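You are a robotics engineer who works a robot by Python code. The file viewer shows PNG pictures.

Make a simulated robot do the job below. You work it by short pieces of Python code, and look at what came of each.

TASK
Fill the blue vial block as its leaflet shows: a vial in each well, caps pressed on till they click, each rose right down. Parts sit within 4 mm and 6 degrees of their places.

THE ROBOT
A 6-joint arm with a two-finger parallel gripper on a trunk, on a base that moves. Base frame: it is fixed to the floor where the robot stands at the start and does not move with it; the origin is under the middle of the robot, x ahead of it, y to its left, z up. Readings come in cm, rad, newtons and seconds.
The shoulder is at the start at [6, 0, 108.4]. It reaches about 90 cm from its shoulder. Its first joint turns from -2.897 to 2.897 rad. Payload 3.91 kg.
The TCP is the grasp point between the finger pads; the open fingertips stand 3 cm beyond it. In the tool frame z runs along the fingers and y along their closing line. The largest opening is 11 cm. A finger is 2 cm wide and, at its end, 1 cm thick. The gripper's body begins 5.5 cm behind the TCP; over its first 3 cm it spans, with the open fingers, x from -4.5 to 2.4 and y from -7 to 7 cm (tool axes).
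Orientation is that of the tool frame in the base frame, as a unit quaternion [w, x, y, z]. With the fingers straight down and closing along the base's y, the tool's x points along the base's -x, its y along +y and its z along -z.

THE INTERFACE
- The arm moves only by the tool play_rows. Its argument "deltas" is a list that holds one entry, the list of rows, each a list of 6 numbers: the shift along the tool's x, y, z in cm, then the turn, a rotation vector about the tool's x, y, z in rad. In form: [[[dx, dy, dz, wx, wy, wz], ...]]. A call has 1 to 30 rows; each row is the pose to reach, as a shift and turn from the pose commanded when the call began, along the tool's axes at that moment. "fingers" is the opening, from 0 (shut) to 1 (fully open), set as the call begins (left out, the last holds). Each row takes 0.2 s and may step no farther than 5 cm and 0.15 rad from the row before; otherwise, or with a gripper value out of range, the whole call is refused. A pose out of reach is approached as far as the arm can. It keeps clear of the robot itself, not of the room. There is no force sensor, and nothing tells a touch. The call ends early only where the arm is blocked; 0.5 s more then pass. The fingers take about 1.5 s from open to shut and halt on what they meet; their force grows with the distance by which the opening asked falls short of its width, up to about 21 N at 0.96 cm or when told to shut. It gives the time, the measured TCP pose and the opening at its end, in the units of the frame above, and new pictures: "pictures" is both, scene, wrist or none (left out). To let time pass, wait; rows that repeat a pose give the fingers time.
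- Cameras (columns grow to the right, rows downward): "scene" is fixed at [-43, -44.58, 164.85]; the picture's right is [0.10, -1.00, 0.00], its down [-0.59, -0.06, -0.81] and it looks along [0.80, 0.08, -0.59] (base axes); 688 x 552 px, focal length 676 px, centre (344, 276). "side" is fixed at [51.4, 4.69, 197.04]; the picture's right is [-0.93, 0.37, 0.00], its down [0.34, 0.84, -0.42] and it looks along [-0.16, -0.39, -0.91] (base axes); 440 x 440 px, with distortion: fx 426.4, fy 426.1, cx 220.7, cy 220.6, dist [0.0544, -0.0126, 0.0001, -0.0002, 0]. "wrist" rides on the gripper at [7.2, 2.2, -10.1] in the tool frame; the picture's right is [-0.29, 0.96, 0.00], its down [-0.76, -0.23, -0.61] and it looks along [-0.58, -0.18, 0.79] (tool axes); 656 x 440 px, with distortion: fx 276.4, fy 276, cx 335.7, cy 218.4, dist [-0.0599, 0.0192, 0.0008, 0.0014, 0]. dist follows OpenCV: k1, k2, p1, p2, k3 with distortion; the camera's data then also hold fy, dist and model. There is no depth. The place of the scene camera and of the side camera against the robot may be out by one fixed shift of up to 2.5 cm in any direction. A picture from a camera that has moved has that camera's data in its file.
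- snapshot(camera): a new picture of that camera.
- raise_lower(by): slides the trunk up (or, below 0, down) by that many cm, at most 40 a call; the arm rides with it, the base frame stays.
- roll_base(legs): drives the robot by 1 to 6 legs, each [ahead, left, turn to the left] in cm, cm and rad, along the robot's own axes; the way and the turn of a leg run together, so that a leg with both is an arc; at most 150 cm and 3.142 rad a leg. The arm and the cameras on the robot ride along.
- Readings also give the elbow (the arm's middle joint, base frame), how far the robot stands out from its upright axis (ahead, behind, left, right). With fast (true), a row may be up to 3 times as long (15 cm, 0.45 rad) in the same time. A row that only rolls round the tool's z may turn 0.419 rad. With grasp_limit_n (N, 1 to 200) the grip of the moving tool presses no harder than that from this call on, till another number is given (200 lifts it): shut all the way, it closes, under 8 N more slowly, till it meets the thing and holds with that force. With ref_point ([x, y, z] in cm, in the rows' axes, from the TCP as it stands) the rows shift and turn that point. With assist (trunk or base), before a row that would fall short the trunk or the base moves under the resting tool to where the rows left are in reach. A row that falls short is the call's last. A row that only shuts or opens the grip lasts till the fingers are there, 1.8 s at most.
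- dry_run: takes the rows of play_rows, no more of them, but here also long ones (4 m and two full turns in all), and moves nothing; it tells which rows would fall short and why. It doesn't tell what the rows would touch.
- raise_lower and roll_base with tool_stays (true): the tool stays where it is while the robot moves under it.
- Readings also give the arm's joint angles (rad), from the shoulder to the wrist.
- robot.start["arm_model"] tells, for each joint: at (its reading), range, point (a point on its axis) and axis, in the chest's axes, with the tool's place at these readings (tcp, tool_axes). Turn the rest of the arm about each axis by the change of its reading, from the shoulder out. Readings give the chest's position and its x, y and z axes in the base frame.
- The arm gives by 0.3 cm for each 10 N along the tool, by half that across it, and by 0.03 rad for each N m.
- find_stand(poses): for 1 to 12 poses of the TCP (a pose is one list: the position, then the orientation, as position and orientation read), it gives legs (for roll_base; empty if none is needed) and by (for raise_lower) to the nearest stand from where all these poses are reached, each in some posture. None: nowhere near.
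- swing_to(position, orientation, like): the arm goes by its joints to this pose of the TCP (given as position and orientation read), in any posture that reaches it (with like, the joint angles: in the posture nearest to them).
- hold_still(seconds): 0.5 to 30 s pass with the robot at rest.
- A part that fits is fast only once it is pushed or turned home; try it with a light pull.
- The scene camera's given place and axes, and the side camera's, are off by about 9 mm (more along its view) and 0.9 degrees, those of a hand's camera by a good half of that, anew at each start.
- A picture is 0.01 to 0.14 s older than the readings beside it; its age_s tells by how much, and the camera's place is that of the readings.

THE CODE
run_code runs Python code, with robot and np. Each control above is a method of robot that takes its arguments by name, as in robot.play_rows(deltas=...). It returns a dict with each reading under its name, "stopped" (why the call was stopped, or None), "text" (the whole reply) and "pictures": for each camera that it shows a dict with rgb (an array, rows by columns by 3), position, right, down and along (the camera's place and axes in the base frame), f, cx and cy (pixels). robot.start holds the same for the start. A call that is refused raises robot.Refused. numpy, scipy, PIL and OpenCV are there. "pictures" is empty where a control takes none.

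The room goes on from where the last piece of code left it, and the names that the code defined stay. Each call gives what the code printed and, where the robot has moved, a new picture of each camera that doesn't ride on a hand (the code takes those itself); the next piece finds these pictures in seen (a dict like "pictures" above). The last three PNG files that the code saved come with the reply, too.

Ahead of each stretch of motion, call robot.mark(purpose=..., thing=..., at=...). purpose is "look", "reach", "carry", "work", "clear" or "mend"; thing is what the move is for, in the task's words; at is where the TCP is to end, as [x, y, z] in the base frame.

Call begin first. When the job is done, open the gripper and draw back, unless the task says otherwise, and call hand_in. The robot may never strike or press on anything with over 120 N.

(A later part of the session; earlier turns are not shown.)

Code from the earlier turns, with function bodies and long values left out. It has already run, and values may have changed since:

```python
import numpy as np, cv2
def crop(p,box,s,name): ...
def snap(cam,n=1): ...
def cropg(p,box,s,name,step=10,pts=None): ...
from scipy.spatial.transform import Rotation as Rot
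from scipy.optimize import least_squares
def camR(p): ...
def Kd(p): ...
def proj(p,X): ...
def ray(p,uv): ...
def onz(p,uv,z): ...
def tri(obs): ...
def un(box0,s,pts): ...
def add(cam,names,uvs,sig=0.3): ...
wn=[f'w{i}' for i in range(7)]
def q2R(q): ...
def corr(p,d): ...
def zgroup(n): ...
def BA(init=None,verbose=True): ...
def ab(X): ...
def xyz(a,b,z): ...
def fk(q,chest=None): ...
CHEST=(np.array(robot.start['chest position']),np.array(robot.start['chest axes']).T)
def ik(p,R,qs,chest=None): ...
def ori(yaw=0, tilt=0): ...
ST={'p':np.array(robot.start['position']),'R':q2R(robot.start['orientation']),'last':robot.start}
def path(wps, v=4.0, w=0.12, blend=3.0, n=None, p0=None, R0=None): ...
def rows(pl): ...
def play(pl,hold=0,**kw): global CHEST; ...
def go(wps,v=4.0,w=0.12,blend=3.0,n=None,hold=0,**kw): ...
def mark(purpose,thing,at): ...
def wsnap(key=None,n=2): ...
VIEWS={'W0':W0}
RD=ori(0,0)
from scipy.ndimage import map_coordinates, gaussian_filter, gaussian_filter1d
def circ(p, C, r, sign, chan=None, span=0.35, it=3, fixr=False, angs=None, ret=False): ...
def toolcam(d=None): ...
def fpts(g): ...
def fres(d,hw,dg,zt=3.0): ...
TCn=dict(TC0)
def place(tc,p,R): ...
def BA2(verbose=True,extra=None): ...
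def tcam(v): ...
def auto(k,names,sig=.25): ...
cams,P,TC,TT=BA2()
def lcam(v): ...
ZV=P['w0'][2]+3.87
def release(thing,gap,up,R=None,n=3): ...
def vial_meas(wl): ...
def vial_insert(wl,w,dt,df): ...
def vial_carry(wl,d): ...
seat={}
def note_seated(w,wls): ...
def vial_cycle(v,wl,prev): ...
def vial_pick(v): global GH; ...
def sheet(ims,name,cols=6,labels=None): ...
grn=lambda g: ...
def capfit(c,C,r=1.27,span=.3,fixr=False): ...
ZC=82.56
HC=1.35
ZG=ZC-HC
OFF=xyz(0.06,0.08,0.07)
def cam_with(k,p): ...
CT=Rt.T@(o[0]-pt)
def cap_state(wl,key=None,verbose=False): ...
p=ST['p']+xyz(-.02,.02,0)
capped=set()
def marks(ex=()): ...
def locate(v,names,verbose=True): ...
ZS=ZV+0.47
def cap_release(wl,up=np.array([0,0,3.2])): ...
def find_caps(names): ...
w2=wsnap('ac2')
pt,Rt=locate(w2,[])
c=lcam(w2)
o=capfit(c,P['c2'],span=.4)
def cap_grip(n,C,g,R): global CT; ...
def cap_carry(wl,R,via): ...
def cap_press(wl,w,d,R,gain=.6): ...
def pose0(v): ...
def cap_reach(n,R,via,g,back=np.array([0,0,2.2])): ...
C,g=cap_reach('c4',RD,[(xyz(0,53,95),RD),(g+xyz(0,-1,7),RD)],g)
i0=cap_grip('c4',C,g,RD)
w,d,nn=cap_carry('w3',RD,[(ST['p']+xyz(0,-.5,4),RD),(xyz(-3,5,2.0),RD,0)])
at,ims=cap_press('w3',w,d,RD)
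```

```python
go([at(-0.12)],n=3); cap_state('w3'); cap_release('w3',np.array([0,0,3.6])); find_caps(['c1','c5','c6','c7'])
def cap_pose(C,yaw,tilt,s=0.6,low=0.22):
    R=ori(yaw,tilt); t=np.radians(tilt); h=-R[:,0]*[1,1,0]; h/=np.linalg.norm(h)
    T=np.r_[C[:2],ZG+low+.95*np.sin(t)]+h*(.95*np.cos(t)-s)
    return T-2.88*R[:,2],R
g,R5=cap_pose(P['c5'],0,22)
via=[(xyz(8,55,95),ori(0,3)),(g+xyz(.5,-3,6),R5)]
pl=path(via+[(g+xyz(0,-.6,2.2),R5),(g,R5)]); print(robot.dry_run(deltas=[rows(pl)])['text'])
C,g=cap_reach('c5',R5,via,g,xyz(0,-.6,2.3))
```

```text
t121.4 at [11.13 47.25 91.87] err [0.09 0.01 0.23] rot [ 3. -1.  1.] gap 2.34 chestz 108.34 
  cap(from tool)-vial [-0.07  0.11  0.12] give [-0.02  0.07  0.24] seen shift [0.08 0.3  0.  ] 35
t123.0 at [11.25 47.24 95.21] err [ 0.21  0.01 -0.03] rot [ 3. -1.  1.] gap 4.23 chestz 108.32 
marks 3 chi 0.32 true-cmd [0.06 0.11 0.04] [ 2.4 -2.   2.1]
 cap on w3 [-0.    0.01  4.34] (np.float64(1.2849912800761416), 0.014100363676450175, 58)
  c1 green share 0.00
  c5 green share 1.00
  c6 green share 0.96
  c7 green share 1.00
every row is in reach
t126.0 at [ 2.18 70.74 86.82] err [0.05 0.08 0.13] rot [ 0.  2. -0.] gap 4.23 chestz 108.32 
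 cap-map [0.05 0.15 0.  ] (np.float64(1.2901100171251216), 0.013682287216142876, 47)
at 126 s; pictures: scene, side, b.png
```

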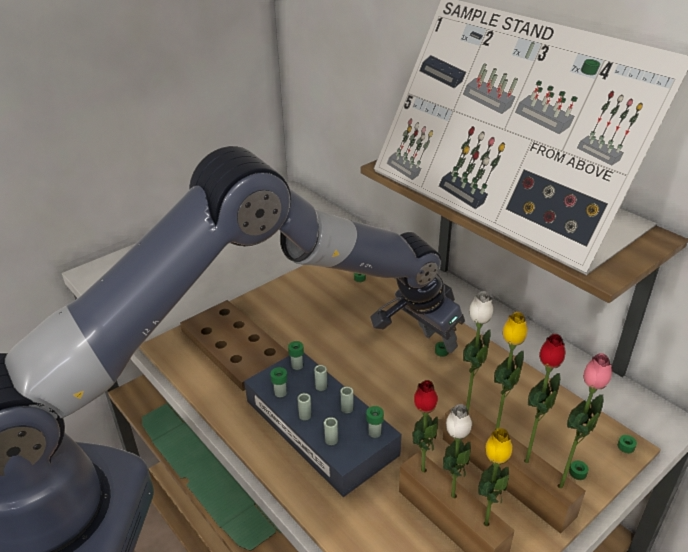

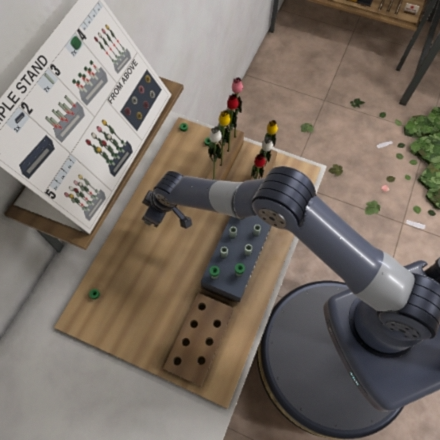

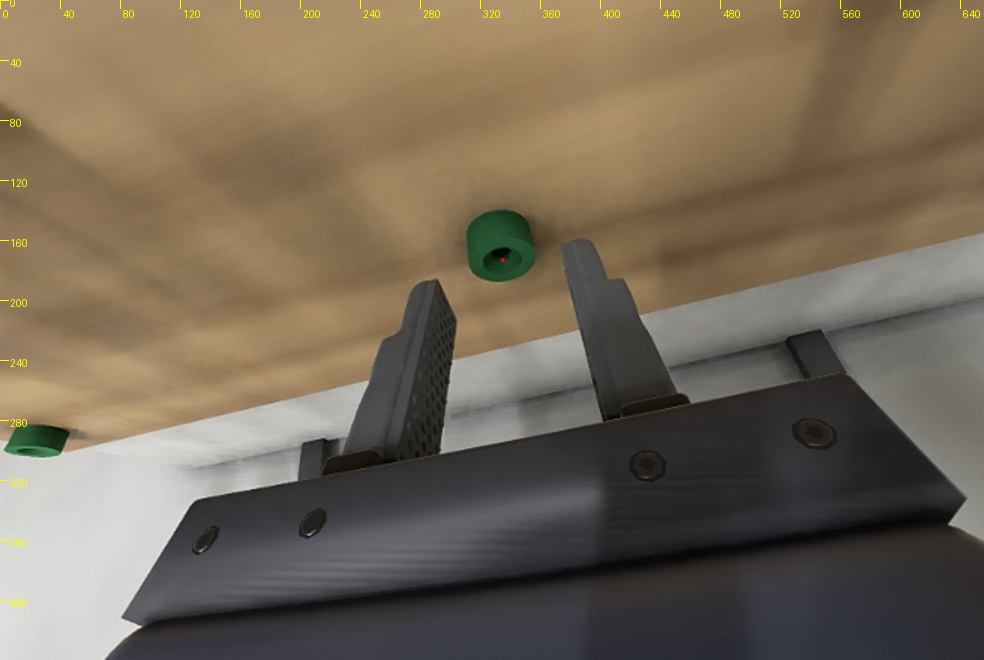

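```python
def silpts(c,C,r,H,n=22):
    v=(c['position']-C)[:2]; D=np.linalg.norm(v); a0=np.arctan2(v[1],v[0]); al=np.arccos(min(r/D,1))
    e=lambda t:np.c_[np.cos(t),np.sin(t),0*t]*r
    X=np.r_[C-[0,0,H]+e(a0+np.linspace(-al,al,n)),C+e(np.array([a0+al]))-np.outer(np.linspace(.85,.15,5),[0,0,H]),
            C+e(a0+np.linspace(al,2*np.pi-al,n)),C+e(np.array([a0-al]))-np.outer(np.linspace(.15,.85,5),[0,0,H])]
    return proj(c,X)
def silfit(c,C,r=1.27,H=1.35,free='xy',span=5,it=3):
    g=c['rgb'].astype(float); g=g[...,1]-0.5*(g[...,0]+g[...,2])-0.5*np.clip(g[...,0]-g[...,2],0,None)
    x=np.r_[C,r,H]; idx={'xy':[0,1],'xyz':[0,1,2],'rH':[0,1,3,4],'xyr':[0,1,3]}[free]
    for k in range(it):
        U=silpts(c,x[:3],x[3],x[4]); T=np.roll(U,-1,0)-np.roll(U,1,0); N=np.c_[T[:,1],-T[:,0]]; N/=np.linalg.norm(N,axis=1)[:,None]
        N*=np.sign(((U-U.mean(0))*N).sum(1))[:,None]
        t=np.linspace(-span,span,int(span*8)+1); Q=U[:,None]+N[:,None]*t[None,:,None]
        I=map_coordinates(g,[Q[...,1].ravel(),Q[...,0].ravel()],order=1,mode='nearest').reshape(len(U),-1)
        G=-gaussian_filter1d(I,2.5,axis=1,order=1,mode='nearest'); j=G.argmax(1); m=G.max(1)
        Wt=np.clip(G-0.5*m[:,None],0,None)*(np.abs(np.arange(len(t))[None]-j[:,None])<8); e=(Wt*t).sum(1)/(Wt.sum(1)+1e-9)
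        ok=(j>1)&(j<len(t)-2)&(m>.3*np.median(m)); E=U+N*e[:,None]
        def f(y):
            z=x.copy(); z[idx]=y; return ((silpts(c,z[:3],z[3],z[4])-E)*N).sum(1)[ok]
        s=least_squares(f,x[idx],loss='cauchy',f_scale=.35); x[idx]=s.x; span=max(2.5,span*.6)
    inl=np.abs(s.fun)<.7
    return x[:3],x[3],float(np.sqrt(np.mean(s.fun[inl]**2))),int(inl.sum()),x[4]
for k,n in [('ac3','c3'),('gc3b','c3'),('ac3','c4'),('ac2','c2'),('gc2','c2'),('ac4','c4'),('gc4','c4'),('ac5','c5')]:
    c=lcam(VIEWS[k]); o=capfit(c,P[n],span=.4); s=silfit(c,P[n],free='rH'); s2=silfit(c,P[n]); s3=silfit(c,P[n],free='xyz')
    print(k,n,'top',ab(o[0]-P[n]),'| rH',ab(s[0]-P[n]),'r%.3f rms%.2f n%d H%.3f'%s[1:],'| xy',ab(s2[0]-P[n]),'| xyz',ab(s3[0]-P[n]))
```

```text
ac3 c3 top [ 0.16 -0.04  0.  ] | rH [ 0.17 -0.03  0.  ] r1.265 rms0.20 n54 H1.369 | xy [ 0.17 -0.04  0.  ] | xyz [ 0.17 -0.02 -0.02]
gc3b c3 top [ 0.09 -0.07  0.  ] | rH [ 0.1  -0.06  0.  ] r1.269 rms0.16 n53 H1.376 | xy [ 0.09 -0.06  0.  ] | xyz [ 0.09 -0.08  0.02]
ac3 c4 top [ 0.04 -0.02  0.  ] | rH [ 0.06 -0.02  0.  ] r1.263 rms0.12 n54 H1.388 | xy [ 0.04 -0.02  0.  ] | xyz [ 0.05 -0.02 -0.  ]
ac2 c2 top [-0.1   0.02  0.  ] | rH [-0.09  0.03  0.  ] r1.261 rms0.18 n52 H1.404 | xy [-0.09  0.02  0.  ] | xyz [-0.09  0.03 -0.02]
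gc2 c2 top [0.03 0.06 0.  ] | rH [0.04 0.07 0.  ] r1.281 rms0.18 n51 H1.409 | xy [0.04 0.05 0.  ] | xyz [ 0.01 -0.03  0.15]
ac4 c4 top [ 0.04 -0.06  0.  ] | rH [ 0.05 -0.05  0.  ] r1.264 rms0.19 n53 H1.384 | xy [ 0.05 -0.06  0.  ] | xyz [ 0.05 -0.05 -0.02]
gc4 c4 top [0.04 0.06 0.  ] | rH [0.05 0.08 0.  ] r1.273 rms0.14 n50 H1.388 | xy [0.05 0.07 0.  ] | xyz [0.04 0.03 0.06]
ac5 c5 top [0.05 0.15 0.  ] | rH [0.06 0.19 0.  ] r1.273 rms0.13 n54 H1.399 | xy [0.06 0.16 0.  ] | xyz [0.04 0.07 0.09]
at 126 s; pictures: none, as the robot has not moved
```

```python
def sil(c,C,free='xy',span=5): return silfit(c,C,1.268,1.39,free,span)
def cap_grip(n,C,g,R):
    global CT
    go([(g,R)],n=3)
    w=wsnap('g'+n); pt,Rt=locate(w,[],False); c=lcam(w); o=sil(c,C,span=7); o3=sil(c,o[0],'xyz'); print(' cap-tool',Rt.T@(o[0]-pt),o[2:4],'free z',Rt.T@(o3[0]-pt))
    assert o[3]>40 and abs((Rt.T@(o[0]-pt))[1])<.4 and np.linalg.norm(o3[0]-o[0])<.6
    CT0=Rt.T@((o[0]+o3[0])/2-pt)
    r=play([(ST['p'],ST['R'])],fingers=0,grasp_limit_n=200); assert 2.15<r['finger_gap']<2.7
    w=wsnap('h'+n); pt,Rt=locate(w,[],False); c=lcam(w); o=sil(c,pt+Rt@(CT0*[1,0,1]))
    CT=Rt.T@(o[0]-pt); print(' held',CT,o[2:4]); return cropg(w,(280,130,400,250),3,None,10,silpts(c,o[0],1.268,1.39))
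def cap_state(wl,key=None,verbose=False):
    w=wsnap(key); pt,Rt=locate(w,marks(['vs'+wl[1]]),verbose=verbose); c=lcam(w); o=sil(c,pt+Rt@CT)
    print('  cap(from tool)-vial',ab(pt+Rt@CT-P['vs'+wl[1]]),'give',ab(pt-ST['p']-OFF),'seen shift',ab(o[0]-pt-Rt@CT),o[3])
    return w
def cap_carry(wl,R,via):
    V=P['vs'+wl[1]]; t=V+[0,0,HC+0.7]-R@CT-OFF; mark('carry','cap',V+[0,0,.45]-R@CT)
    go([(t+x[0],x[1]) if len(x)==3 else x for x in via]+[(t+[0,0,1.5],R),(t,R)],v=3.4,blend=1.6)
    w=wsnap('pc'+wl[1]); pt,Rt=locate(w,marks(['vs'+wl[1]])); c=lcam(w); o=sil(c,pt+Rt@CT)
    d=o[0]-V; print(' cap-vial',ab(d),o[2:4],'in tool',Rt.T@(o[0]-pt))
    return w,d,o[3]
g=g-xyz(0,.06,0)
i0=cap_grip('c5',C,g,R5)
w,d,nn=cap_carry('w2',R5,[(ST['p']+xyz(0,-1.5,4),R5),(xyz(-.5,8,2.0),R5,0)])
Sn=snap('scene',4); cs=cam_with('S',Sn); u=proj(cs,P['vs2'])[0].astype(int)
sheet([i0.resize((600,600)),cropg(Sn,(u[0]-25,u[1]-25,u[0]+25,u[1]+25),12,None,10,silpts(cs,P['vs2']+d,1.268,1.39))],'a.png')
cropg(w,(0,0,656,440),2,'b.png',40,proj(lcam(w),[P[n] for n in marks()]))
```

```text
t127.0 at [ 2.33 71.45 84.46] err [0.16 0.1  0.07] rot [ 0.  2. -0.] gap 4.23 chestz 108.32 
 cap-tool [-0.06 -0.04  2.1 ] (0.21040164915077172, 54) free z [-0.02 -0.02  2.02]
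t127.8 at [ 2.32 71.46 84.48] err [0.15 0.12 0.09] rot [-2.  4. -2.] gap 2.4 chestz 108.32 
 held [ 0.04 -0.03  2.03] (0.17069228068788103, 43)
t131.0 at [ 4.77 46.73 94.08] err [0.05 0.08 0.21] rot [-2.  2. -2.] gap 2.44 chestz 108.45 
marks 4 chi 1.02 true-cmd [0.01 0.11 0.2 ] [-2.3  3.4  0.5]
 cap-vial [-0.06  0.02  2.18] (0.1864549318041148, 44) in tool [ 0.04 -0.03  2.03]
at 131 s; pictures: scene, side, a.png, b.png
```

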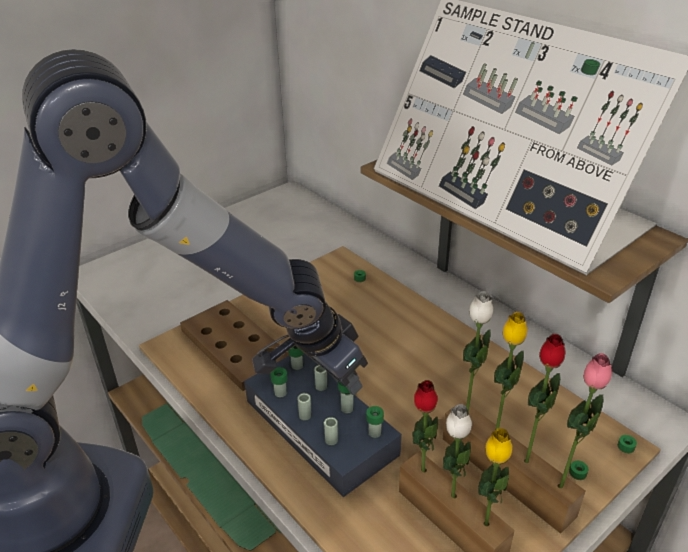

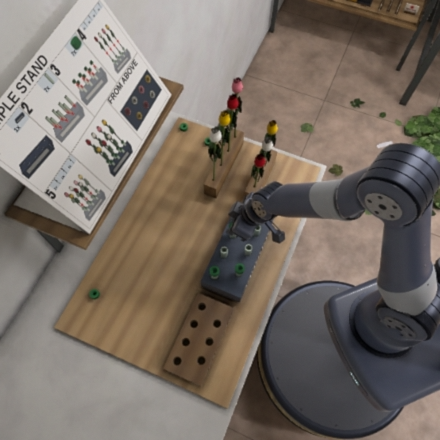

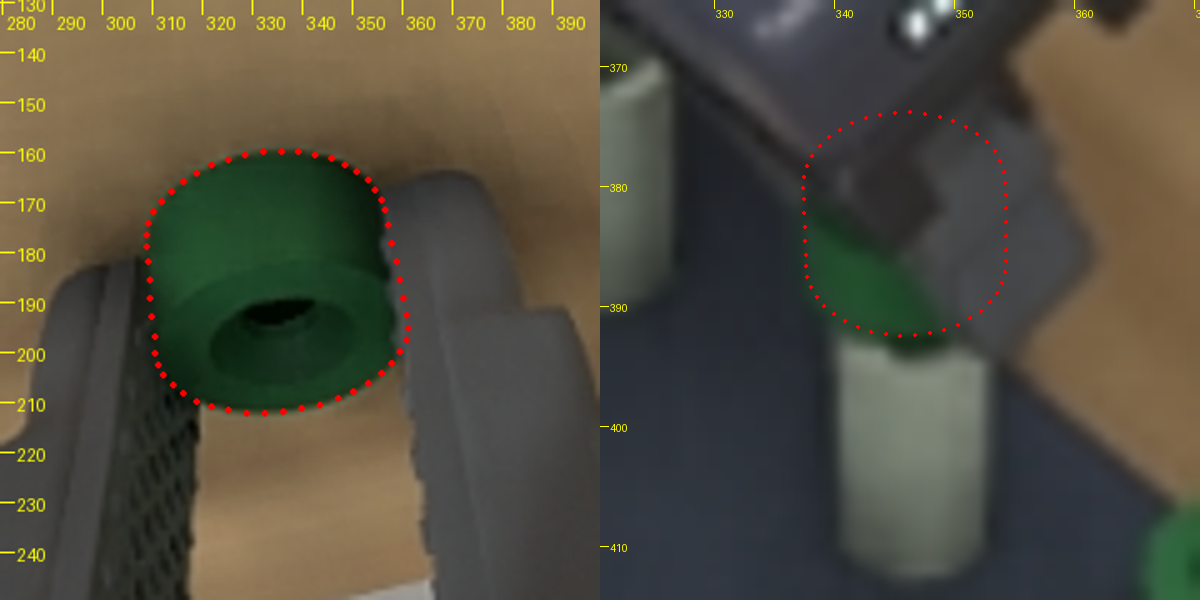

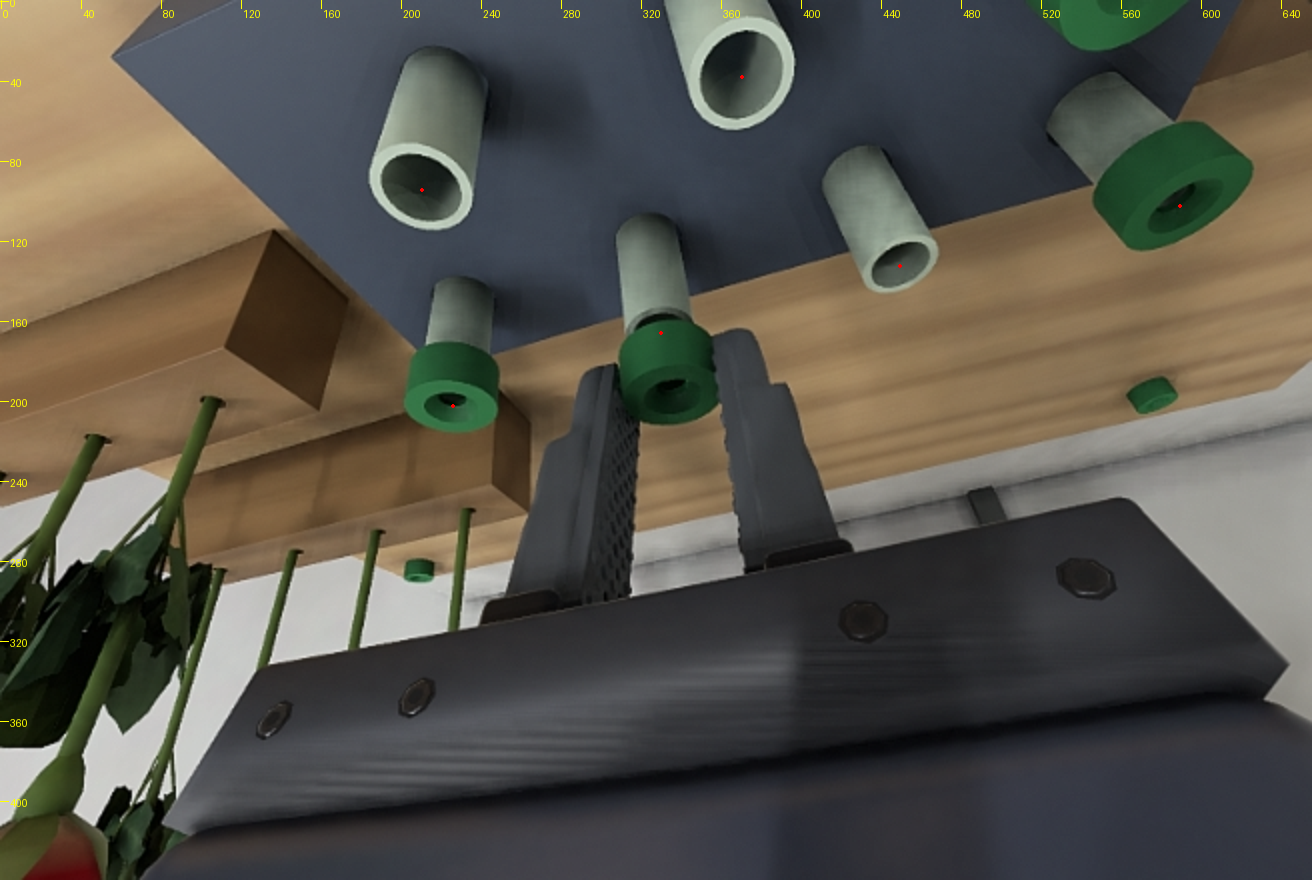

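```python
def cap_press(wl,w,d,R,gain=.6,pull=1.75):
    e=w['T'][0]-w['cp']-OFF; cor=-(d-gain*e); cor[2]=0; print(' corr',ab(cor)); assert np.linalg.norm(cor)<.3
    h=d[2]-e[2]; p=ST['p']+cor; at=lambda x:(p-[0,0,h-x],R)
    play([at(1.65),at(1.35),at(1.0),at(0.6)]); w0=cap_state(wl)
    ims=[cropg(w,(280,120,400,240),3,None,10),cropg(w0,(280,120,400,240),3,None,10)]
    if (w0['T'][0]-ST['p']-OFF)[2]>.3: sheet(ims,'a.png'); raise RuntimeError('cap does not go on')
    mark('work','cap',at(.45)[0]); play([at(.2),at(-.15),at(-.35)]); w1=cap_state(wl)
    go([at(pull)],n=3); w2=cap_state(wl)
    return at,ims+[cropg(x,(280,120,400,240),3,None,10) for x in (w1,w2)]
at,ims=cap_press('w2',w,d,R5,pull=2.0); sheet(ims,'a.png',4)
```

```text
corr [ 0.03 -0.    0.  ]
t132.4 at [ 4.79 46.64 92.44] err [ 0.05 -0.    0.02] rot [-1.  2. -0.] gap 2.44 chestz 108.45 
  cap(from tool)-vial [0.05 0.   0.55] give [ 0.03  0.01 -0.05] seen shift [-0.01  0.    0.  ] 44
t133.2 at [ 4.8  46.85 92.19] err [0.06 0.2  0.72] rot [ 7.  3. -3.] gap 2.32 chestz 108.35 
  cap(from tool)-vial [0.04 0.08 0.32] give [0.01 0.07 0.66] seen shift [0.07 0.21 0.  ] 35
t134.2 at [ 4.86 46.82 93.75] err [ 0.11  0.17 -0.07] rot [-0.  4.  0.] gap 2.32 chestz 108.39 
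  cap(from tool)-vial [0.02 0.08 1.94] give [ 0.    0.09 -0.07] seen shift [0.05 0.2  0.  ] 39
at 134 s; pictures: scene, side, a.png
```

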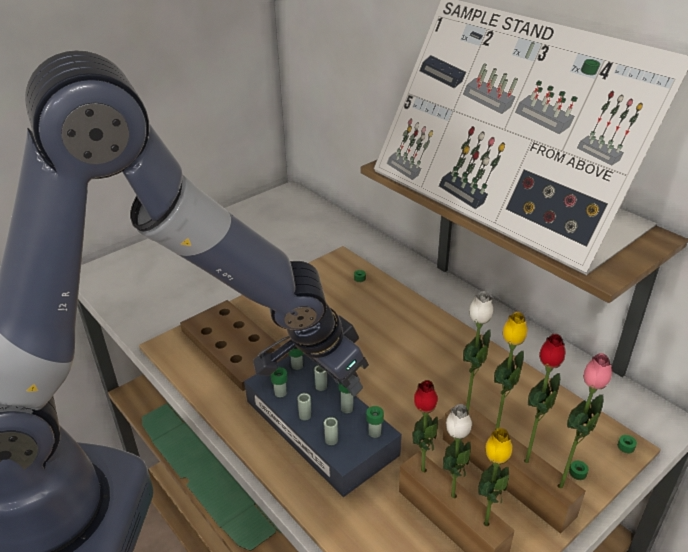

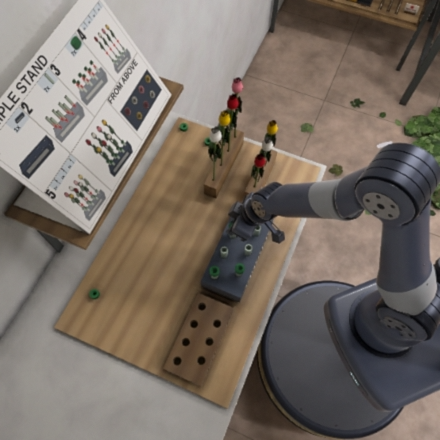

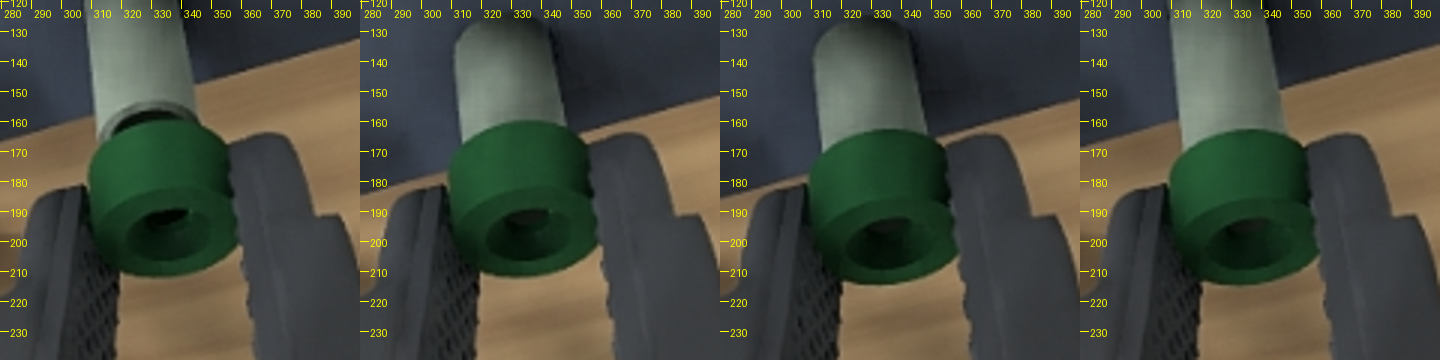

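```python
def cap_release(wl,up=np.array([0,0,3.2])):
    release('cap',4.2,up); capped.add(wl)
    w=wsnap('rc'+wl[1]); locate(w,marks()); o=sil(lcam(w),np.r_[P['vs'+wl[1]][:2],ZS])
    print(' cap on',wl,ab(o[0]-P[wl]),o[2:4]); P['cs'+wl[1]]=o[0]; return w
def cap_reach(n,R,via,g,back=np.array([0,0,2.2])):
    mark('reach','cap',g); g=g-OFF
    go(via+[(g+back,R)],v=3.8,blend=2.5)
    w=wsnap('a'+n); pt,Rt=locate(w,[],False); c=lcam(w); o=sil(c,P[n],span=9); o3=sil(c,o[0],'xyz'); print(' cap-map',ab(o[0]-P[n]),o[2:4],ab(o3[0]-P[n]))
    cropg(w,(0,0,656,440),1.5,'b.png',40,silpts(c,o[0],1.268,1.39))
    assert o[3]>44 and np.linalg.norm(o3[0]-o[0])<.6
    C=np.r_[((o[0]+o3[0])/2)[:2],ZC]
    return C,g+C-P[n]
go([at(0.17)],n=3); cap_state('w2'); cap_release('w2',np.array([0,0,3.4])); find_caps(['c1','c6','c7'])
g,R1=cap_pose(P['c1'],0,26)
via=[(xyz(-6,56,95),R5),(g+xyz(1.5,-3,6),R1)]
pl=path(via+[(g+xyz(0,-.6,2.2),R1),(g,R1)]); t=robot.dry_run(deltas=[rows(pl)])['text']; print(t); assert 'every row' in t
C,g=cap_reach('c1',R1,via,g,xyz(0,-.6,2.3))
i0=cap_grip('c1',C,g,R1)
w,d,nn=cap_carry('w1',R1,[(ST['p']+xyz(.7,-1.5,4),R1),(xyz(-4,8,2.0),R1,0)])
assert nn>36
at,ims=cap_press('w1',w,d,R1,pull=2.0); sheet([i0]+ims,'a.png',3)
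```

```text
t135.0 at [ 4.75 46.82 92.23] err [0.01 0.18 0.24] rot [ 3.  2. -1.] gap 2.32 chestz 108.41 
  cap(from tool)-vial [0.01 0.04 0.33] give [-0.02  0.04  0.16] seen shift [0.06 0.21 0.  ] 40
t136.8 at [ 4.91 46.61 95.51] err [ 0.17 -0.04  0.12] rot [-1. -4. -1.] gap 4.21 chestz 108.39 
marks 4 chi 0.78 true-cmd [0.09 0.08 0.09] [-2.2 -4.  -0. ]
 cap on w2 [ 0.04 -0.    4.34] (0.18601573095022475, 54)
  c1 green share 1.00
  c6 green share 0.96
  c7 green share 1.00
every row is in reach
t140.4 at [-24.36  74.27  86.65] err [ 0.12  0.14 -0.01] rot [-2.  2. -2.] gap 4.21 chestz 108.35 
 cap-map [0.05 0.34 0.  ] (0.16874435209606628, 54) [0.04 0.29 0.05]
t141.4 at [-24.23  75.2   84.31] err [ 0.2   0.16 -0.05] rot [-2.  2. -2.] gap 4.21 chestz 108.35 
 cap-tool [-0.05  0.05  2.05] (0.18954175157753872, 54) free z [-0.02  0.05  2.  ]
t142.4 at [-24.33  75.16  84.33] err [ 0.1   0.12 -0.03] rot [-4.  1. -2.] gap 2.35 chestz 108.35 
 held [-0.16 -0.04  2.08] (0.2363250950441263, 42)
t146.3 at [-1.49 46.38 93.79] err [0.18 0.08 0.01] rot [-4.  1. -2.] gap 2.35 chestz 108.34 
marks 6 chi 1.20 true-cmd [ 0.09 -0.01  0.04] [-5.5  0.3 -0.2]
 cap-vial [ 0.03 -0.1   2.02] (0.24784469327676867, 40) in tool [-0.15 -0.03  2.08]
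 corr [-0.01  0.05  0.  ]
t147.5 at [-1.63 46.43 92.41] err [0.05 0.08 0.07] rot [-4.  1. -2.] gap 2.35 chestz 108.34 
  cap(from tool)-vial [0.01 0.05 0.56] give [ 0.01  0.01 -0.04] seen shift [-0.    0.01 -0.  ] 41
t148.4 at [-1.53 46.59 92.25] err [0.14 0.25 0.86] rot [11.  1. -1.] gap 2.36 chestz 108.42 
  cap(from tool)-vial [0.01 0.16 0.39] give [0.01 0.1  0.72] seen shift [ 0.01  0.03 -0.  ] 42
t149.3 at [-1.57 46.53 93.7 ] err [ 0.11  0.18 -0.04] rot [ 2.  2. -2.] gap 2.35 chestz 108.33 
  cap(from tool)-vial [-0.01  0.08  1.96] give [-0.01  0.03 -0.04] seen shift [0.   0.04 0.  ] 41
at 149 s; pictures: scene, side, b.png, a.png
```

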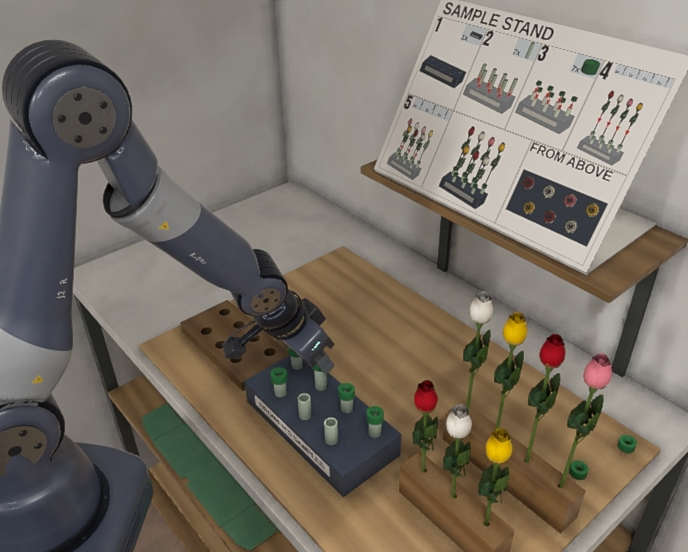

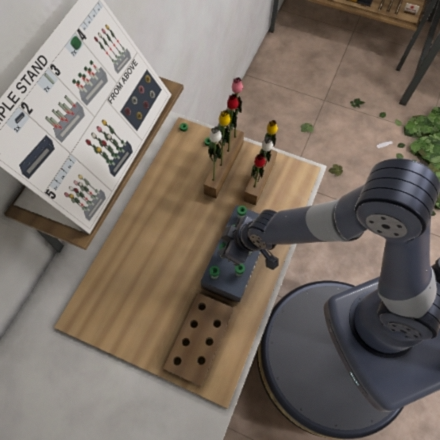

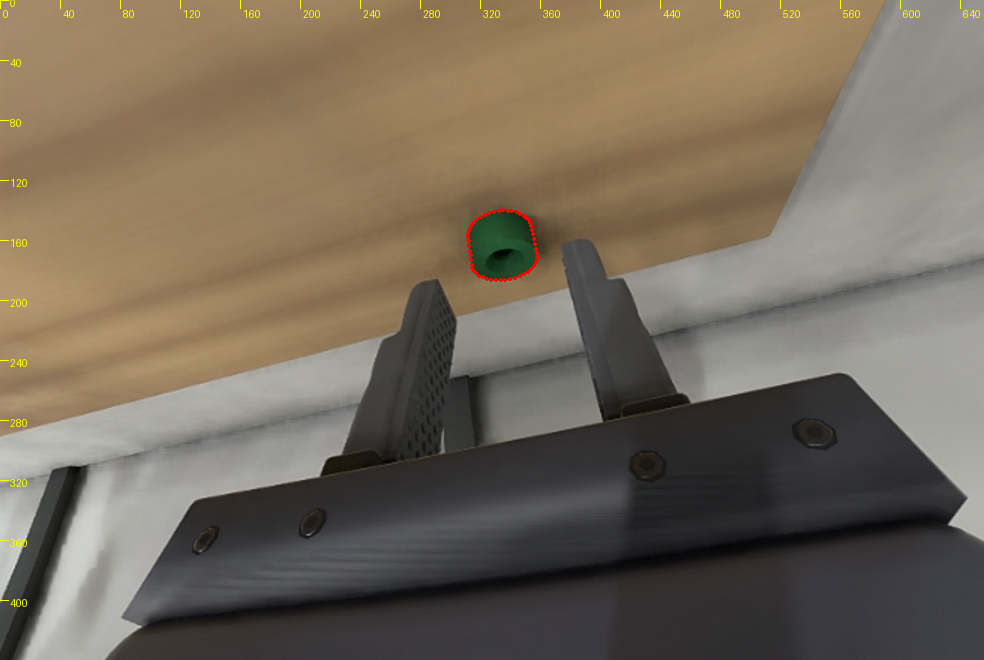

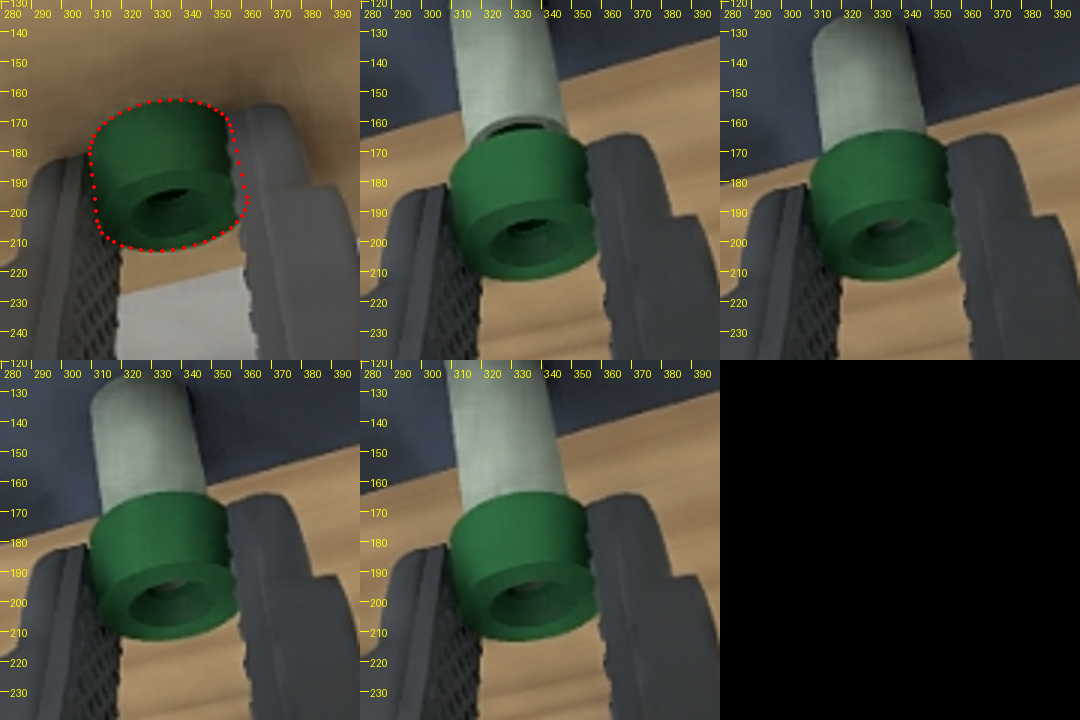

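```python
# ---- clearance model (table axes a,b,z)
def boxd(X,lo,hi):
    d=np.maximum(np.maximum(np.array(lo)-X,X-np.array(hi)),0); return np.linalg.norm(d,axis=1)
def segd(X,p,q,r):
    p=np.array(p,float);q=np.array(q,float); t=np.clip((X-p)@(q-p)/((q-p)@(q-p)),0,1); return np.linalg.norm(X-p-t[:,None]*(q-p),axis=1)-r
ROSE={i:(ab(P[f'h{i}']),ab(P[f'r{i}'])) for i in range(7)}
def obst(X,roses):
    D={'table':boxd(X,(-71,29.5,0),(41.5,92,81.25)),'wall':boxd(X,(-100,90.5,0),(200,100,300)),'block':boxd(X,(-11,38.7,81),(14.3,50.4,86.15)),
       'shelf':boxd(X,(-20.3,72.3,107.5),(29.6,91,109.8)),'leaflet':boxd(X,(-17.5,73,109),(25.5,91,140)),
       'holdT':boxd(X,(15.4,57.3,81),(38.4,61.7,87.15)),'holdS':boxd(X,(18.3,45.2,81),(35.6,49.7,87.15)),
       'caps':np.min([segd(X,ab(P[n]),ab(P[n])+[0,0,3.3],1.3) for n in wn],0)}
    for i,(h,r) in roses.items():
        u=(r-h)/np.linalg.norm(r-h); D[f'rose{i}']=np.minimum(segd(X,h,r,.35),segd(X,r-u*9.5,r+u*.7,2.1))
    return D
def grid(lo,hi,st=1.0): return np.array(np.meshgrid(*[np.linspace(l,h,max(2,int((h-l)/st)+1)) for l,h in zip(lo,hi)])).reshape(3,-1).T
BODY=grid((-4.5,-7,-8.5),(2.4,7,-5.5)); BODY2=grid((-4.5,-7,-11.5),(2.6,7,-8.5),1.5)
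def robpts(q,chest,gap):
    p,R,J=fk(q,chest); L=lambda a,b,n:a+np.linspace(0,1,n)[:,None]*(b-a)
    parts={'upper':(L(J[1],J[3],12),6.5),'fore':(L(J[4],J[5],14),4.4),'elbow':(L(J[3],J[4],4),6.0),'wrist':(L(J[5],p-13*R[:,2],6),4.8),
           'body':(p+np.r_[BODY,BODY2]@R.T,0),'cam':(p+L(np.array([8.1,2.3,-10.8]),np.array([6,1.7,-12]),3)@R.T,2.2),
           'fing':(p+grid((-1,-gap/2-1.5,-5.5),(1,gap/2+1.5,1),1.0)@R.T,0)}
    return parts
def clear(q,chest,roses,gap=4.2,skip=()):
    out=[]
    for k,(X,r) in robpts(q,chest,gap).items():
        for o,d in obst(ab(X),roses).items():
            if (k,o) not in skip: out.append((round(float(d.min()-r),1),k,o))
    return sorted(out)
def chest_at(a,b,hd,z=108.35): return (xyz(a,b,z),Rot.from_euler('z',hd).as_matrix())
def ikbest(p,R,ch):
    best=None
    for q5,q6,q7 in [(0,1,0),(1.2,1.2,-1.2),(-1.2,1.2,1.2),(1.2,1.2,1.2),(-1.2,1.2,-1.2),(0,-.5,0)]:
        d=ch[1].T@(p-20.5*R[:,2]-ch[0])-[6,0,0]; q,e=ik(p,R,[-np.arctan2(d[1],d[0]),.7,0,1.3,q5,q6,q7],ch)
        c=e*100+.1*abs(q[4])+.05*abs(q[6])
        if best is None or c<best[0]: best=(c,q,e)
    return best[1:]
def rose_pose(X,yaw,tilt,zt=1.7): R=ori(yaw,tilt); return np.array(X)-zt*R[:,2],R
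for st in [(47,-2,-np.pi/4),(50,-1.5,0)]:
    ch=chest_at(*st); print('stand',st)
    for n,y,t in [('c6',95,30),('c6',102,30),('c6',110,25),('c7',60,35),('c7',45,35),('c7',50,42)]:
        q,e=ikbest(*cap_pose(P[n],y,t),ch); print(n,y,t,q,'%.2f'%e,clear(q,ch,ROSE,skip=[('fing','table')])[:3])
    for i in (3,0):
        ro={k:v for k,v in ROSE.items() if k<i or k>3}
        for y in (80,90):
            q,e=ikbest(*rose_pose(np.r_[P[f'h{i}'][:2],93.5],y,68),ch); print('tall',i,y,q,'%.2f'%e,clear(q,ch,ro,3)[:3])
    for i in (6,4):
        ro={k:v for k,v in ROSE.items() if 3<k<i}
        for y in (20,50,80):
            q,e=ikbest(*rose_pose(np.r_[P[f'h{i}'][:2],91],y,68),ch); print('short',i,y,q,'%.2f'%e,clear(q,ch,ro,3)[:3])
    for n in ('w0','w3','w4','w6'):
        q,e=ikbest(*rose_pose(np.r_[P[n][:2],93],18,68),ch); print(n,q,'%.2f'%e,clear(q,ch,{k:ROSE[k] for k in(4,5,6)},3)[:3])
for u in [(307,128),(337,170),(373,207),(385,188),(415,225),(398,178)]: print(ab(onz(cams['D'],u,0))[0],end=' ')
print(ab(onz(cams['D'],[(326,166),(222,440)],80.3)))
```

```text
stand (47, -2, -0.7853981633974483)
c6 95 30 [-0.03  1.38  0.    0.59  0.55  1.25 -1.83] 0.00 [(1.1, 'body', 'rose3'), (1.7, 'body', 'holdT'), (2.6, 'fing', 'holdT')]
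c6 102 30 [-0.03  1.44  0.    0.47  0.53  1.36 -1.89] 0.00 [(1.2, 'body', 'rose3'), (2.1, 'body', 'holdT'), (2.6, 'fing', 'holdT')]
c6 110 25 [-0.07  1.47  0.    0.38  0.42  1.44 -1.94] 0.00 [(1.1, 'fore', 'rose3'), (1.2, 'body', 'rose3'), (2.5, 'body', 'holdT')]
c7 60 35 [ 0.    1.48  0.    0.41  0.63  1.01 -1.32] 0.00 [(4.8, 'fore', 'rose3'), (6.2, 'body', 'holdT'), (6.2, 'body', 'table')]
c7 45 35 [-0.03  1.38  0.    0.64  0.61  0.75 -1.13] 0.00 [(3.0, 'fore', 'rose3'), (5.0, 'cam', 'holdT'), (5.5, 'body', 'holdT')]
c7 50 42 [ 0.01  1.39  0.    0.67  0.85  0.76 -1.42] 0.00 [(4.7, 'body', 'holdT'), (4.8, 'cam', 'table'), (5.3, 'fore', 'rose3')]
tall 3 80 [ 0.16  1.1   0.    1.26 -1.84 -1.29  0.83] 0.00 [(4.8, 'fing', 'rose2'), (5.7, 'fing', 'holdT'), (5.8, 'body', 'rose6')]
tall 3 90 [ 0.16  1.16  0.    1.1   1.17  1.44 -2.27] 0.00 [(5.0, 'fing', 'rose2'), (5.7, 'fing', 'holdT'), (7.3, 'body', 'rose6')]
tall 0 80 [-0.16  1.1   0.    1.26 -1.63 -1.07  0.87] 0.00 [(1.3, 'body', 'rose6'), (1.5, 'body', 'rose5'), (2.2, 'cam', 'holdT')]
tall 0 90 [-0.14  1.16  0.    1.1  -1.79 -1.22  0.94] 0.00 [(1.3, 'cam', 'holdT'), (2.8, 'body', 'rose6'), (3.1, 'body', 'rose5')]
short 6 20 [-0.3   0.91  0.    2.19 -0.05 -1.15  0.  ] 0.00 [(1.2, 'fing', 'rose5'), (3.2, 'fing', 'holdS'), (4.7, 'body', 'rose5')]
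short 6 50 [ 0.04  0.92  0.    2.04 -0.98 -1.08  0.16] 0.00 [(2.6, 'fing', 'rose5'), (3.2, 'fing', 'holdS'), (4.8, 'cam', 'table')]
short 6 80 [ 0.14  0.99  0.    1.72 -1.72 -1.21  0.47] 0.00 [(3.2, 'fing', 'holdS'), (3.8, 'fing', 'rose5'), (6.1, 'body', 'holdS')]
short 4 20 [-0.66  0.92  0.    2.03  0.34 -1.01 -0.07] 0.00 [(3.2, 'fing', 'holdS'), (4.7, 'cam', 'table'), (5.0, 'body', 'holdS')]
short 4 50 [-0.32  0.92  0.    1.99 -0.62 -1.    0.14] 0.00 [(3.2, 'fing', 'holdS'), (4.3, 'body', 'holdS'), (4.7, 'cam', 'table')]
short 4 80 [-0.14  0.99  0.    1.72 -1.46 -1.09  0.47] 0.00 [(0.6, 'cam', 'holdS'), (3.2, 'fing', 'holdS'), (4.3, 'body', 'holdS')]
w0 [-1.11  1.14  0.    1.18  1.33 -0.75 -0.87] 0.00 [(1.8, 'fing', 'caps'), (2.9, 'body', 'caps'), (4.9, 'cam', 'block')]
w3 [-0.89  0.91  0.    1.81  0.74 -0.85 -0.31] 0.00 [(0.7, 'body', 'rose4'), (1.8, 'fing', 'caps'), (3.8, 'body', 'caps')]
w4 [-1.19  1.05  0.    1.4   1.27 -0.84 -0.72] 0.00 [(1.8, 'fing', 'caps'), (5.6, 'body', 'caps'), (6.2, 'fing', 'block')]
w6 [-1.07  0.9   0.    1.83  0.93 -0.91 -0.36] 0.00 [(1.8, 'fing', 'caps'), (6.2, 'fing', 'block'), (7.1, 'cam', 'table')]
stand (50, -1.5, 0)
c6 95 30 [ 0.77  1.43  0.    0.49  0.54  1.31 -1.81] 0.00 [(1.1, 'body', 'rose3'), (1.7, 'body', 'holdT'), (2.6, 'fing', 'holdT')]
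c6 102 30 [ 0.77  1.49  0.    0.36  0.52  1.42 -1.88] 0.00 [(1.2, 'body', 'rose3'), (2.1, 'body', 'holdT'), (2.6, 'fing', 'holdT')]
c6 110 25 [ 0.74  1.53  0.    0.25  0.42  1.51 -1.93] 0.00 [(0.9, 'fore', 'rose3'), (1.2, 'body', 'rose3'), (2.5, 'body', 'holdT')]
c7 60 35 [ 0.8   1.54  0.    0.28  0.61  1.08 -1.29] 0.00 [(4.7, 'fore', 'rose3'), (6.2, 'body', 'holdT'), (6.2, 'body', 'table')]
c7 45 35 [ 0.77  1.42  0.    0.55  0.59  0.8  -1.11] 0.00 [(2.9, 'fore', 'rose3'), (5.0, 'cam', 'holdT'), (5.5, 'body', 'holdT')]
c7 50 42 [ 0.81  1.43  0.    0.58  0.81  0.81 -1.38] 0.00 [(4.7, 'body', 'holdT'), (4.8, 'cam', 'table'), (5.1, 'fore', 'rose3')]
tall 3 80 [ 0.97  1.12  0.    1.2  -1.86 -1.32  0.86] 0.00 [(4.8, 'fing', 'rose2'), (5.7, 'fing', 'holdT'), (5.8, 'body', 'rose6')]
tall 3 90 [ 0.96  1.19  0.    1.03  1.16  1.47 -2.24] 0.00 [(5.0, 'fing', 'rose2'), (5.7, 'fing', 'holdT'), (7.3, 'body', 'rose6')]
tall 0 80 [ 0.65  1.11  0.    1.22 -1.66 -1.09  0.89] 0.00 [(1.3, 'body', 'rose6'), (1.5, 'body', 'rose5'), (2.2, 'cam', 'holdT')]
tall 0 90 [ 0.67  1.18  0.    1.05 -1.81 -1.25  0.97] 0.00 [(1.3, 'cam', 'holdT'), (2.8, 'body', 'rose6'), (3.1, 'body', 'rose5')]
short 6 20 [ 0.54  0.91  0.    2.17 -0.11 -1.12  0.01] 0.00 [(1.2, 'fing', 'rose5'), (3.2, 'fing', 'holdS'), (4.7, 'body', 'rose5')]
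short 6 50 [ 0.87  0.92  0.    2.   -1.04 -1.07  0.2 ] 0.00 [(2.6, 'fing', 'rose5'), (3.2, 'fing', 'holdS'), (4.8, 'cam', 'table')]
short 6 80 [ 0.95  1.    0.    1.67 -1.75 -1.23  0.51] 0.00 [(3.2, 'fing', 'holdS'), (3.8, 'fing', 'rose5'), (6.1, 'body', 'holdS')]
short 4 20 [ 0.18  0.92  0.    2.03  0.28 -1.   -0.06] 0.00 [(3.2, 'fing', 'holdS'), (4.7, 'cam', 'table'), (5.0, 'body', 'holdS')]
short 4 50 [ 0.51  0.93  0.    1.97 -0.68 -0.99  0.17] 0.00 [(3.2, 'fing', 'holdS'), (4.3, 'body', 'holdS'), (4.7, 'cam', 'table')]
short 4 80 [ 0.68  1.    0.    1.68 -1.51 -1.1   0.5 ] 0.00 [(0.6, 'cam', 'holdS'), (3.2, 'fing', 'holdS'), (4.3, 'body', 'holdS')]
w0 [-0.3   1.13  0.    1.21  1.28 -0.74 -0.84] 0.00 [(1.8, 'fing', 'caps'), (2.9, 'body', 'caps'), (4.9, 'cam', 'block')]
w3 [-0.06  0.91  0.    1.81  0.68 -0.84 -0.28] 0.00 [(0.7, 'body', 'rose4'), (1.8, 'fing', 'caps'), (3.8, 'body', 'caps')]
w4 [-0.37  1.04  0.    1.43  1.23 -0.83 -0.69] 0.00 [(1.8, 'fing', 'caps'), (5.6, 'body', 'caps'), (6.2, 'fing', 'block')]
w6 [-0.24  0.9   0.    1.84  0.88 -0.9  -0.33] 0.00 [(1.8, 'fing', 'caps'), (6.2, 'fing', 'block'), (7.1, 'cam', 'table')]
[116.79  44.99   0.  ] [96.93 21.46  0.  ] [82.84 -1.9   0.  ] [96.24 -4.76  0.  ] [ 81.24 -23.72   0.  ] [104.9   -9.52   0.  ] [[ 41.11  29.91  80.3 ]
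 [-43.27  30.02  80.3 ]]
at 149 s; pictures: none, as the robot has not moved
```

```python
def check(pl,roses,gap=4.2,q=None,chest=None,skip=(),show=3):
    q=np.array(ST['last']['joint angles']) if q is None else q; chest=CHEST if chest is None else chest; worst={}; qs=[]; em=0
    for i,(p,R) in enumerate(pl):
        q,e=ik(p+OFF,R,q,chest); qs.append(q); em=max(em,e)
        for d,k,o in clear(q,chest,roses,gap,skip)[:6]:
            if (k,o) not in worst or d<worst[k,o][0]: worst[k,o]=(d,i)
    qs=np.array(qs); print(' rows',len(pl),'ik err %.2f'%em,'max dq',np.abs(np.diff(qs,axis=0)).max(0) if len(qs)>1 else '','q end',qs[-1],'min|q6| %.2f'%np.abs(qs[:,5]).min())
    print(' closest',sorted([(v[0],k,v[1]) for k,v in worst.items()])[:show]); return qs[-1],min(v[0] for v in worst.values()),em
go([at(0.28)],n=3); cap_state('w1'); cap_release('w1',np.array([0,0,3.2]))
t=xyz(-2,34,103); wp=[(t,ori(50,28))]
check(path(wp),ROSE)
mark('reach','cap',t); go(wp)
D_=xyz(48,-1.5,0); mark('reach','cap',t+D_)
r=robot.roll_base(legs=[[float(D_[0]),float(D_[1]),0.0]]); print(r['text'])
print(ab(r['chest position']),ab(r['position']))
```

```text
t150.2 at [-1.65 46.49 92.37] err [0.02 0.14 0.35] rot [ 3. -0. -3.] gap 2.35 chestz 108.36 
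  cap(from tool)-vial [-0.    0.12  0.42] give [0.   0.07 0.14] seen shift [0.01 0.04 0.  ] 42
t151.9 at [-1.58 46.17 95.32] err [ 0.1  -0.18  0.1 ] rot [ 3. -0. -3.] gap 4.23 chestz 108.34 
marks 6 chi 1.09 true-cmd [0.14 0.05 0.04] [ 0.4 -1.4 -0.4]
 cap on w1 [ 0.06 -0.    4.34] (0.13129254276158664, 54)
 rows 9 ik err 0.00 max dq [0.04 0.05 0.   0.04 0.21 0.1  0.33] q end [ 1.18  0.12  0.    2.14  0.65  0.83 -1.69] min|q6| 0.23
 closest [(4.0, ('fing', 'caps'), 0), (8.1, ('fing', 'block'), 0), (8.8, ('body', 'caps'), 0)]
t154.1 at [ -1.98  34.04 102.87] err [ 0.02  0.04 -0.13] rot [-2. -5. -5.] gap 4.23 chestz 108.34 
time_s: 157.0
position: [-10.16, -56.16, 103.05]
orientation: [0.241, -0.032, 0.97, 0.008]
finger_gap: 4.23
joint angles: [1.169, 0.122, 0.0, 2.138, 0.646, 0.827, -1.686]
elbow: [-28.64, -34.99, 144.9]
trunk travel left (down, up): [-52.4, 6.6]
robot x, y, heading: [-35.08, -33.17, -0.017]
stands out: [29.6, 29.6, 29.6, 29.6]
chest position: [-35.23, -33.13, 108.25]
chest axes: [[0.9999, -0.0149, -0.0001], [0.0149, 0.9999, -0.0002], [0.0001, 0.0002, 1.0]]
[ 48.34  -1.48 108.25] [ 46.9   32.53 103.05]
at 157 s; pictures: scene, side
```

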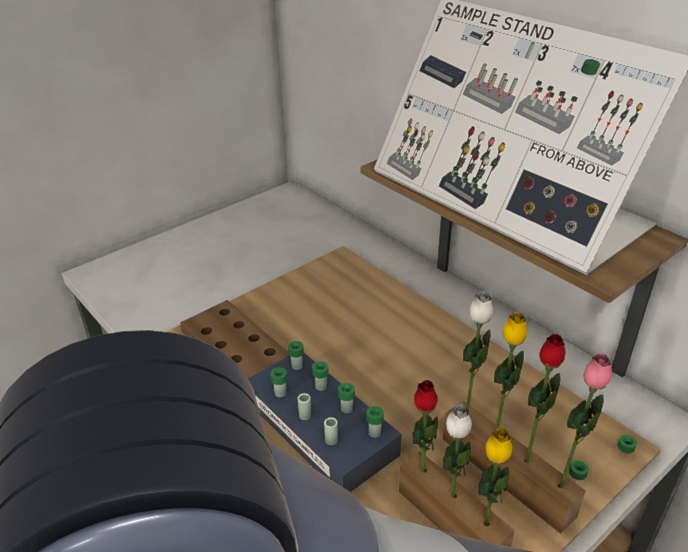

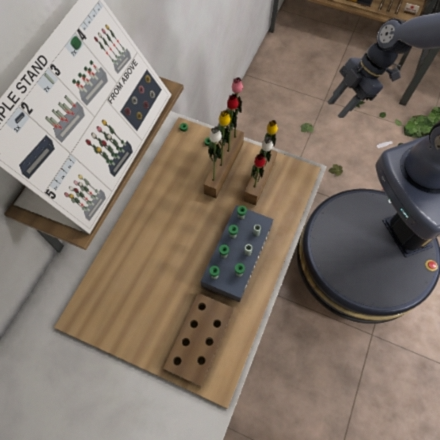

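```python
ST['last']=r; CHEST=(np.array(r['chest position']),np.array(r['chest axes']).T)
Rb=Rot.from_euler('z',-0.0149).as_matrix(); pc=Rb@(ST['p']-np.array([0.07,-0.1,0]))+np.r_[CHEST[0][:2],0]
print(ab(pc),ab(r['position']),ab(Rot.from_matrix(q2R(r['orientation'])@(Rb@ST['R']).T).as_rotvec())*1000)
ST['p']=(pc+np.array(r['position'])-OFF)/2; ST['p'][2]=pc[2]; ST['R']=Rb@ST['R']
w=wsnap('d0'); locate(w,marks()); c=lcam(w)
cropg(w,(0,0,656,440),2,'a.png',40,proj(c,[P[n] for n in marks()+['bFL','bFR','bBR','gFR']+[f'h{i}' for i in range(7)]]))
g,R6=cap_pose(P['c6'],97,30); h6=-R6[:,0]*[1,1,0]/np.cos(np.radians(30))
via=[(xyz(50,58,97),ori(85,30)),(g-7*h6+[0,0,5.5],R6)]
pl=path(via+[(g-1.0*h6+[0,0,2.3],R6),(g,R6)]); check(pl,ROSE,skip=[('fing','table')]); print(robot.dry_run(deltas=[rows(pl)])['text'])
```

```text
[ 46.82  32.42 103.  ] [ 46.9   32.53 103.05] [-1.15 -1.18 -6.39]
no marks
 rows 15 ik err 0.00 max dq [0.05 0.12 0.   0.2  0.03 0.09 0.06] q end [ 0.78  1.44  0.    0.46  0.53  1.35 -1.85] min|q6| 0.84
 closest [(1.1, ('body', 'rose3'), 13), (1.9, ('body', 'holdT'), 14), (2.6, ('fore', 'rose3'), 14)]
every row is in reach
at 157 s; pictures: scene, side, a.png
```

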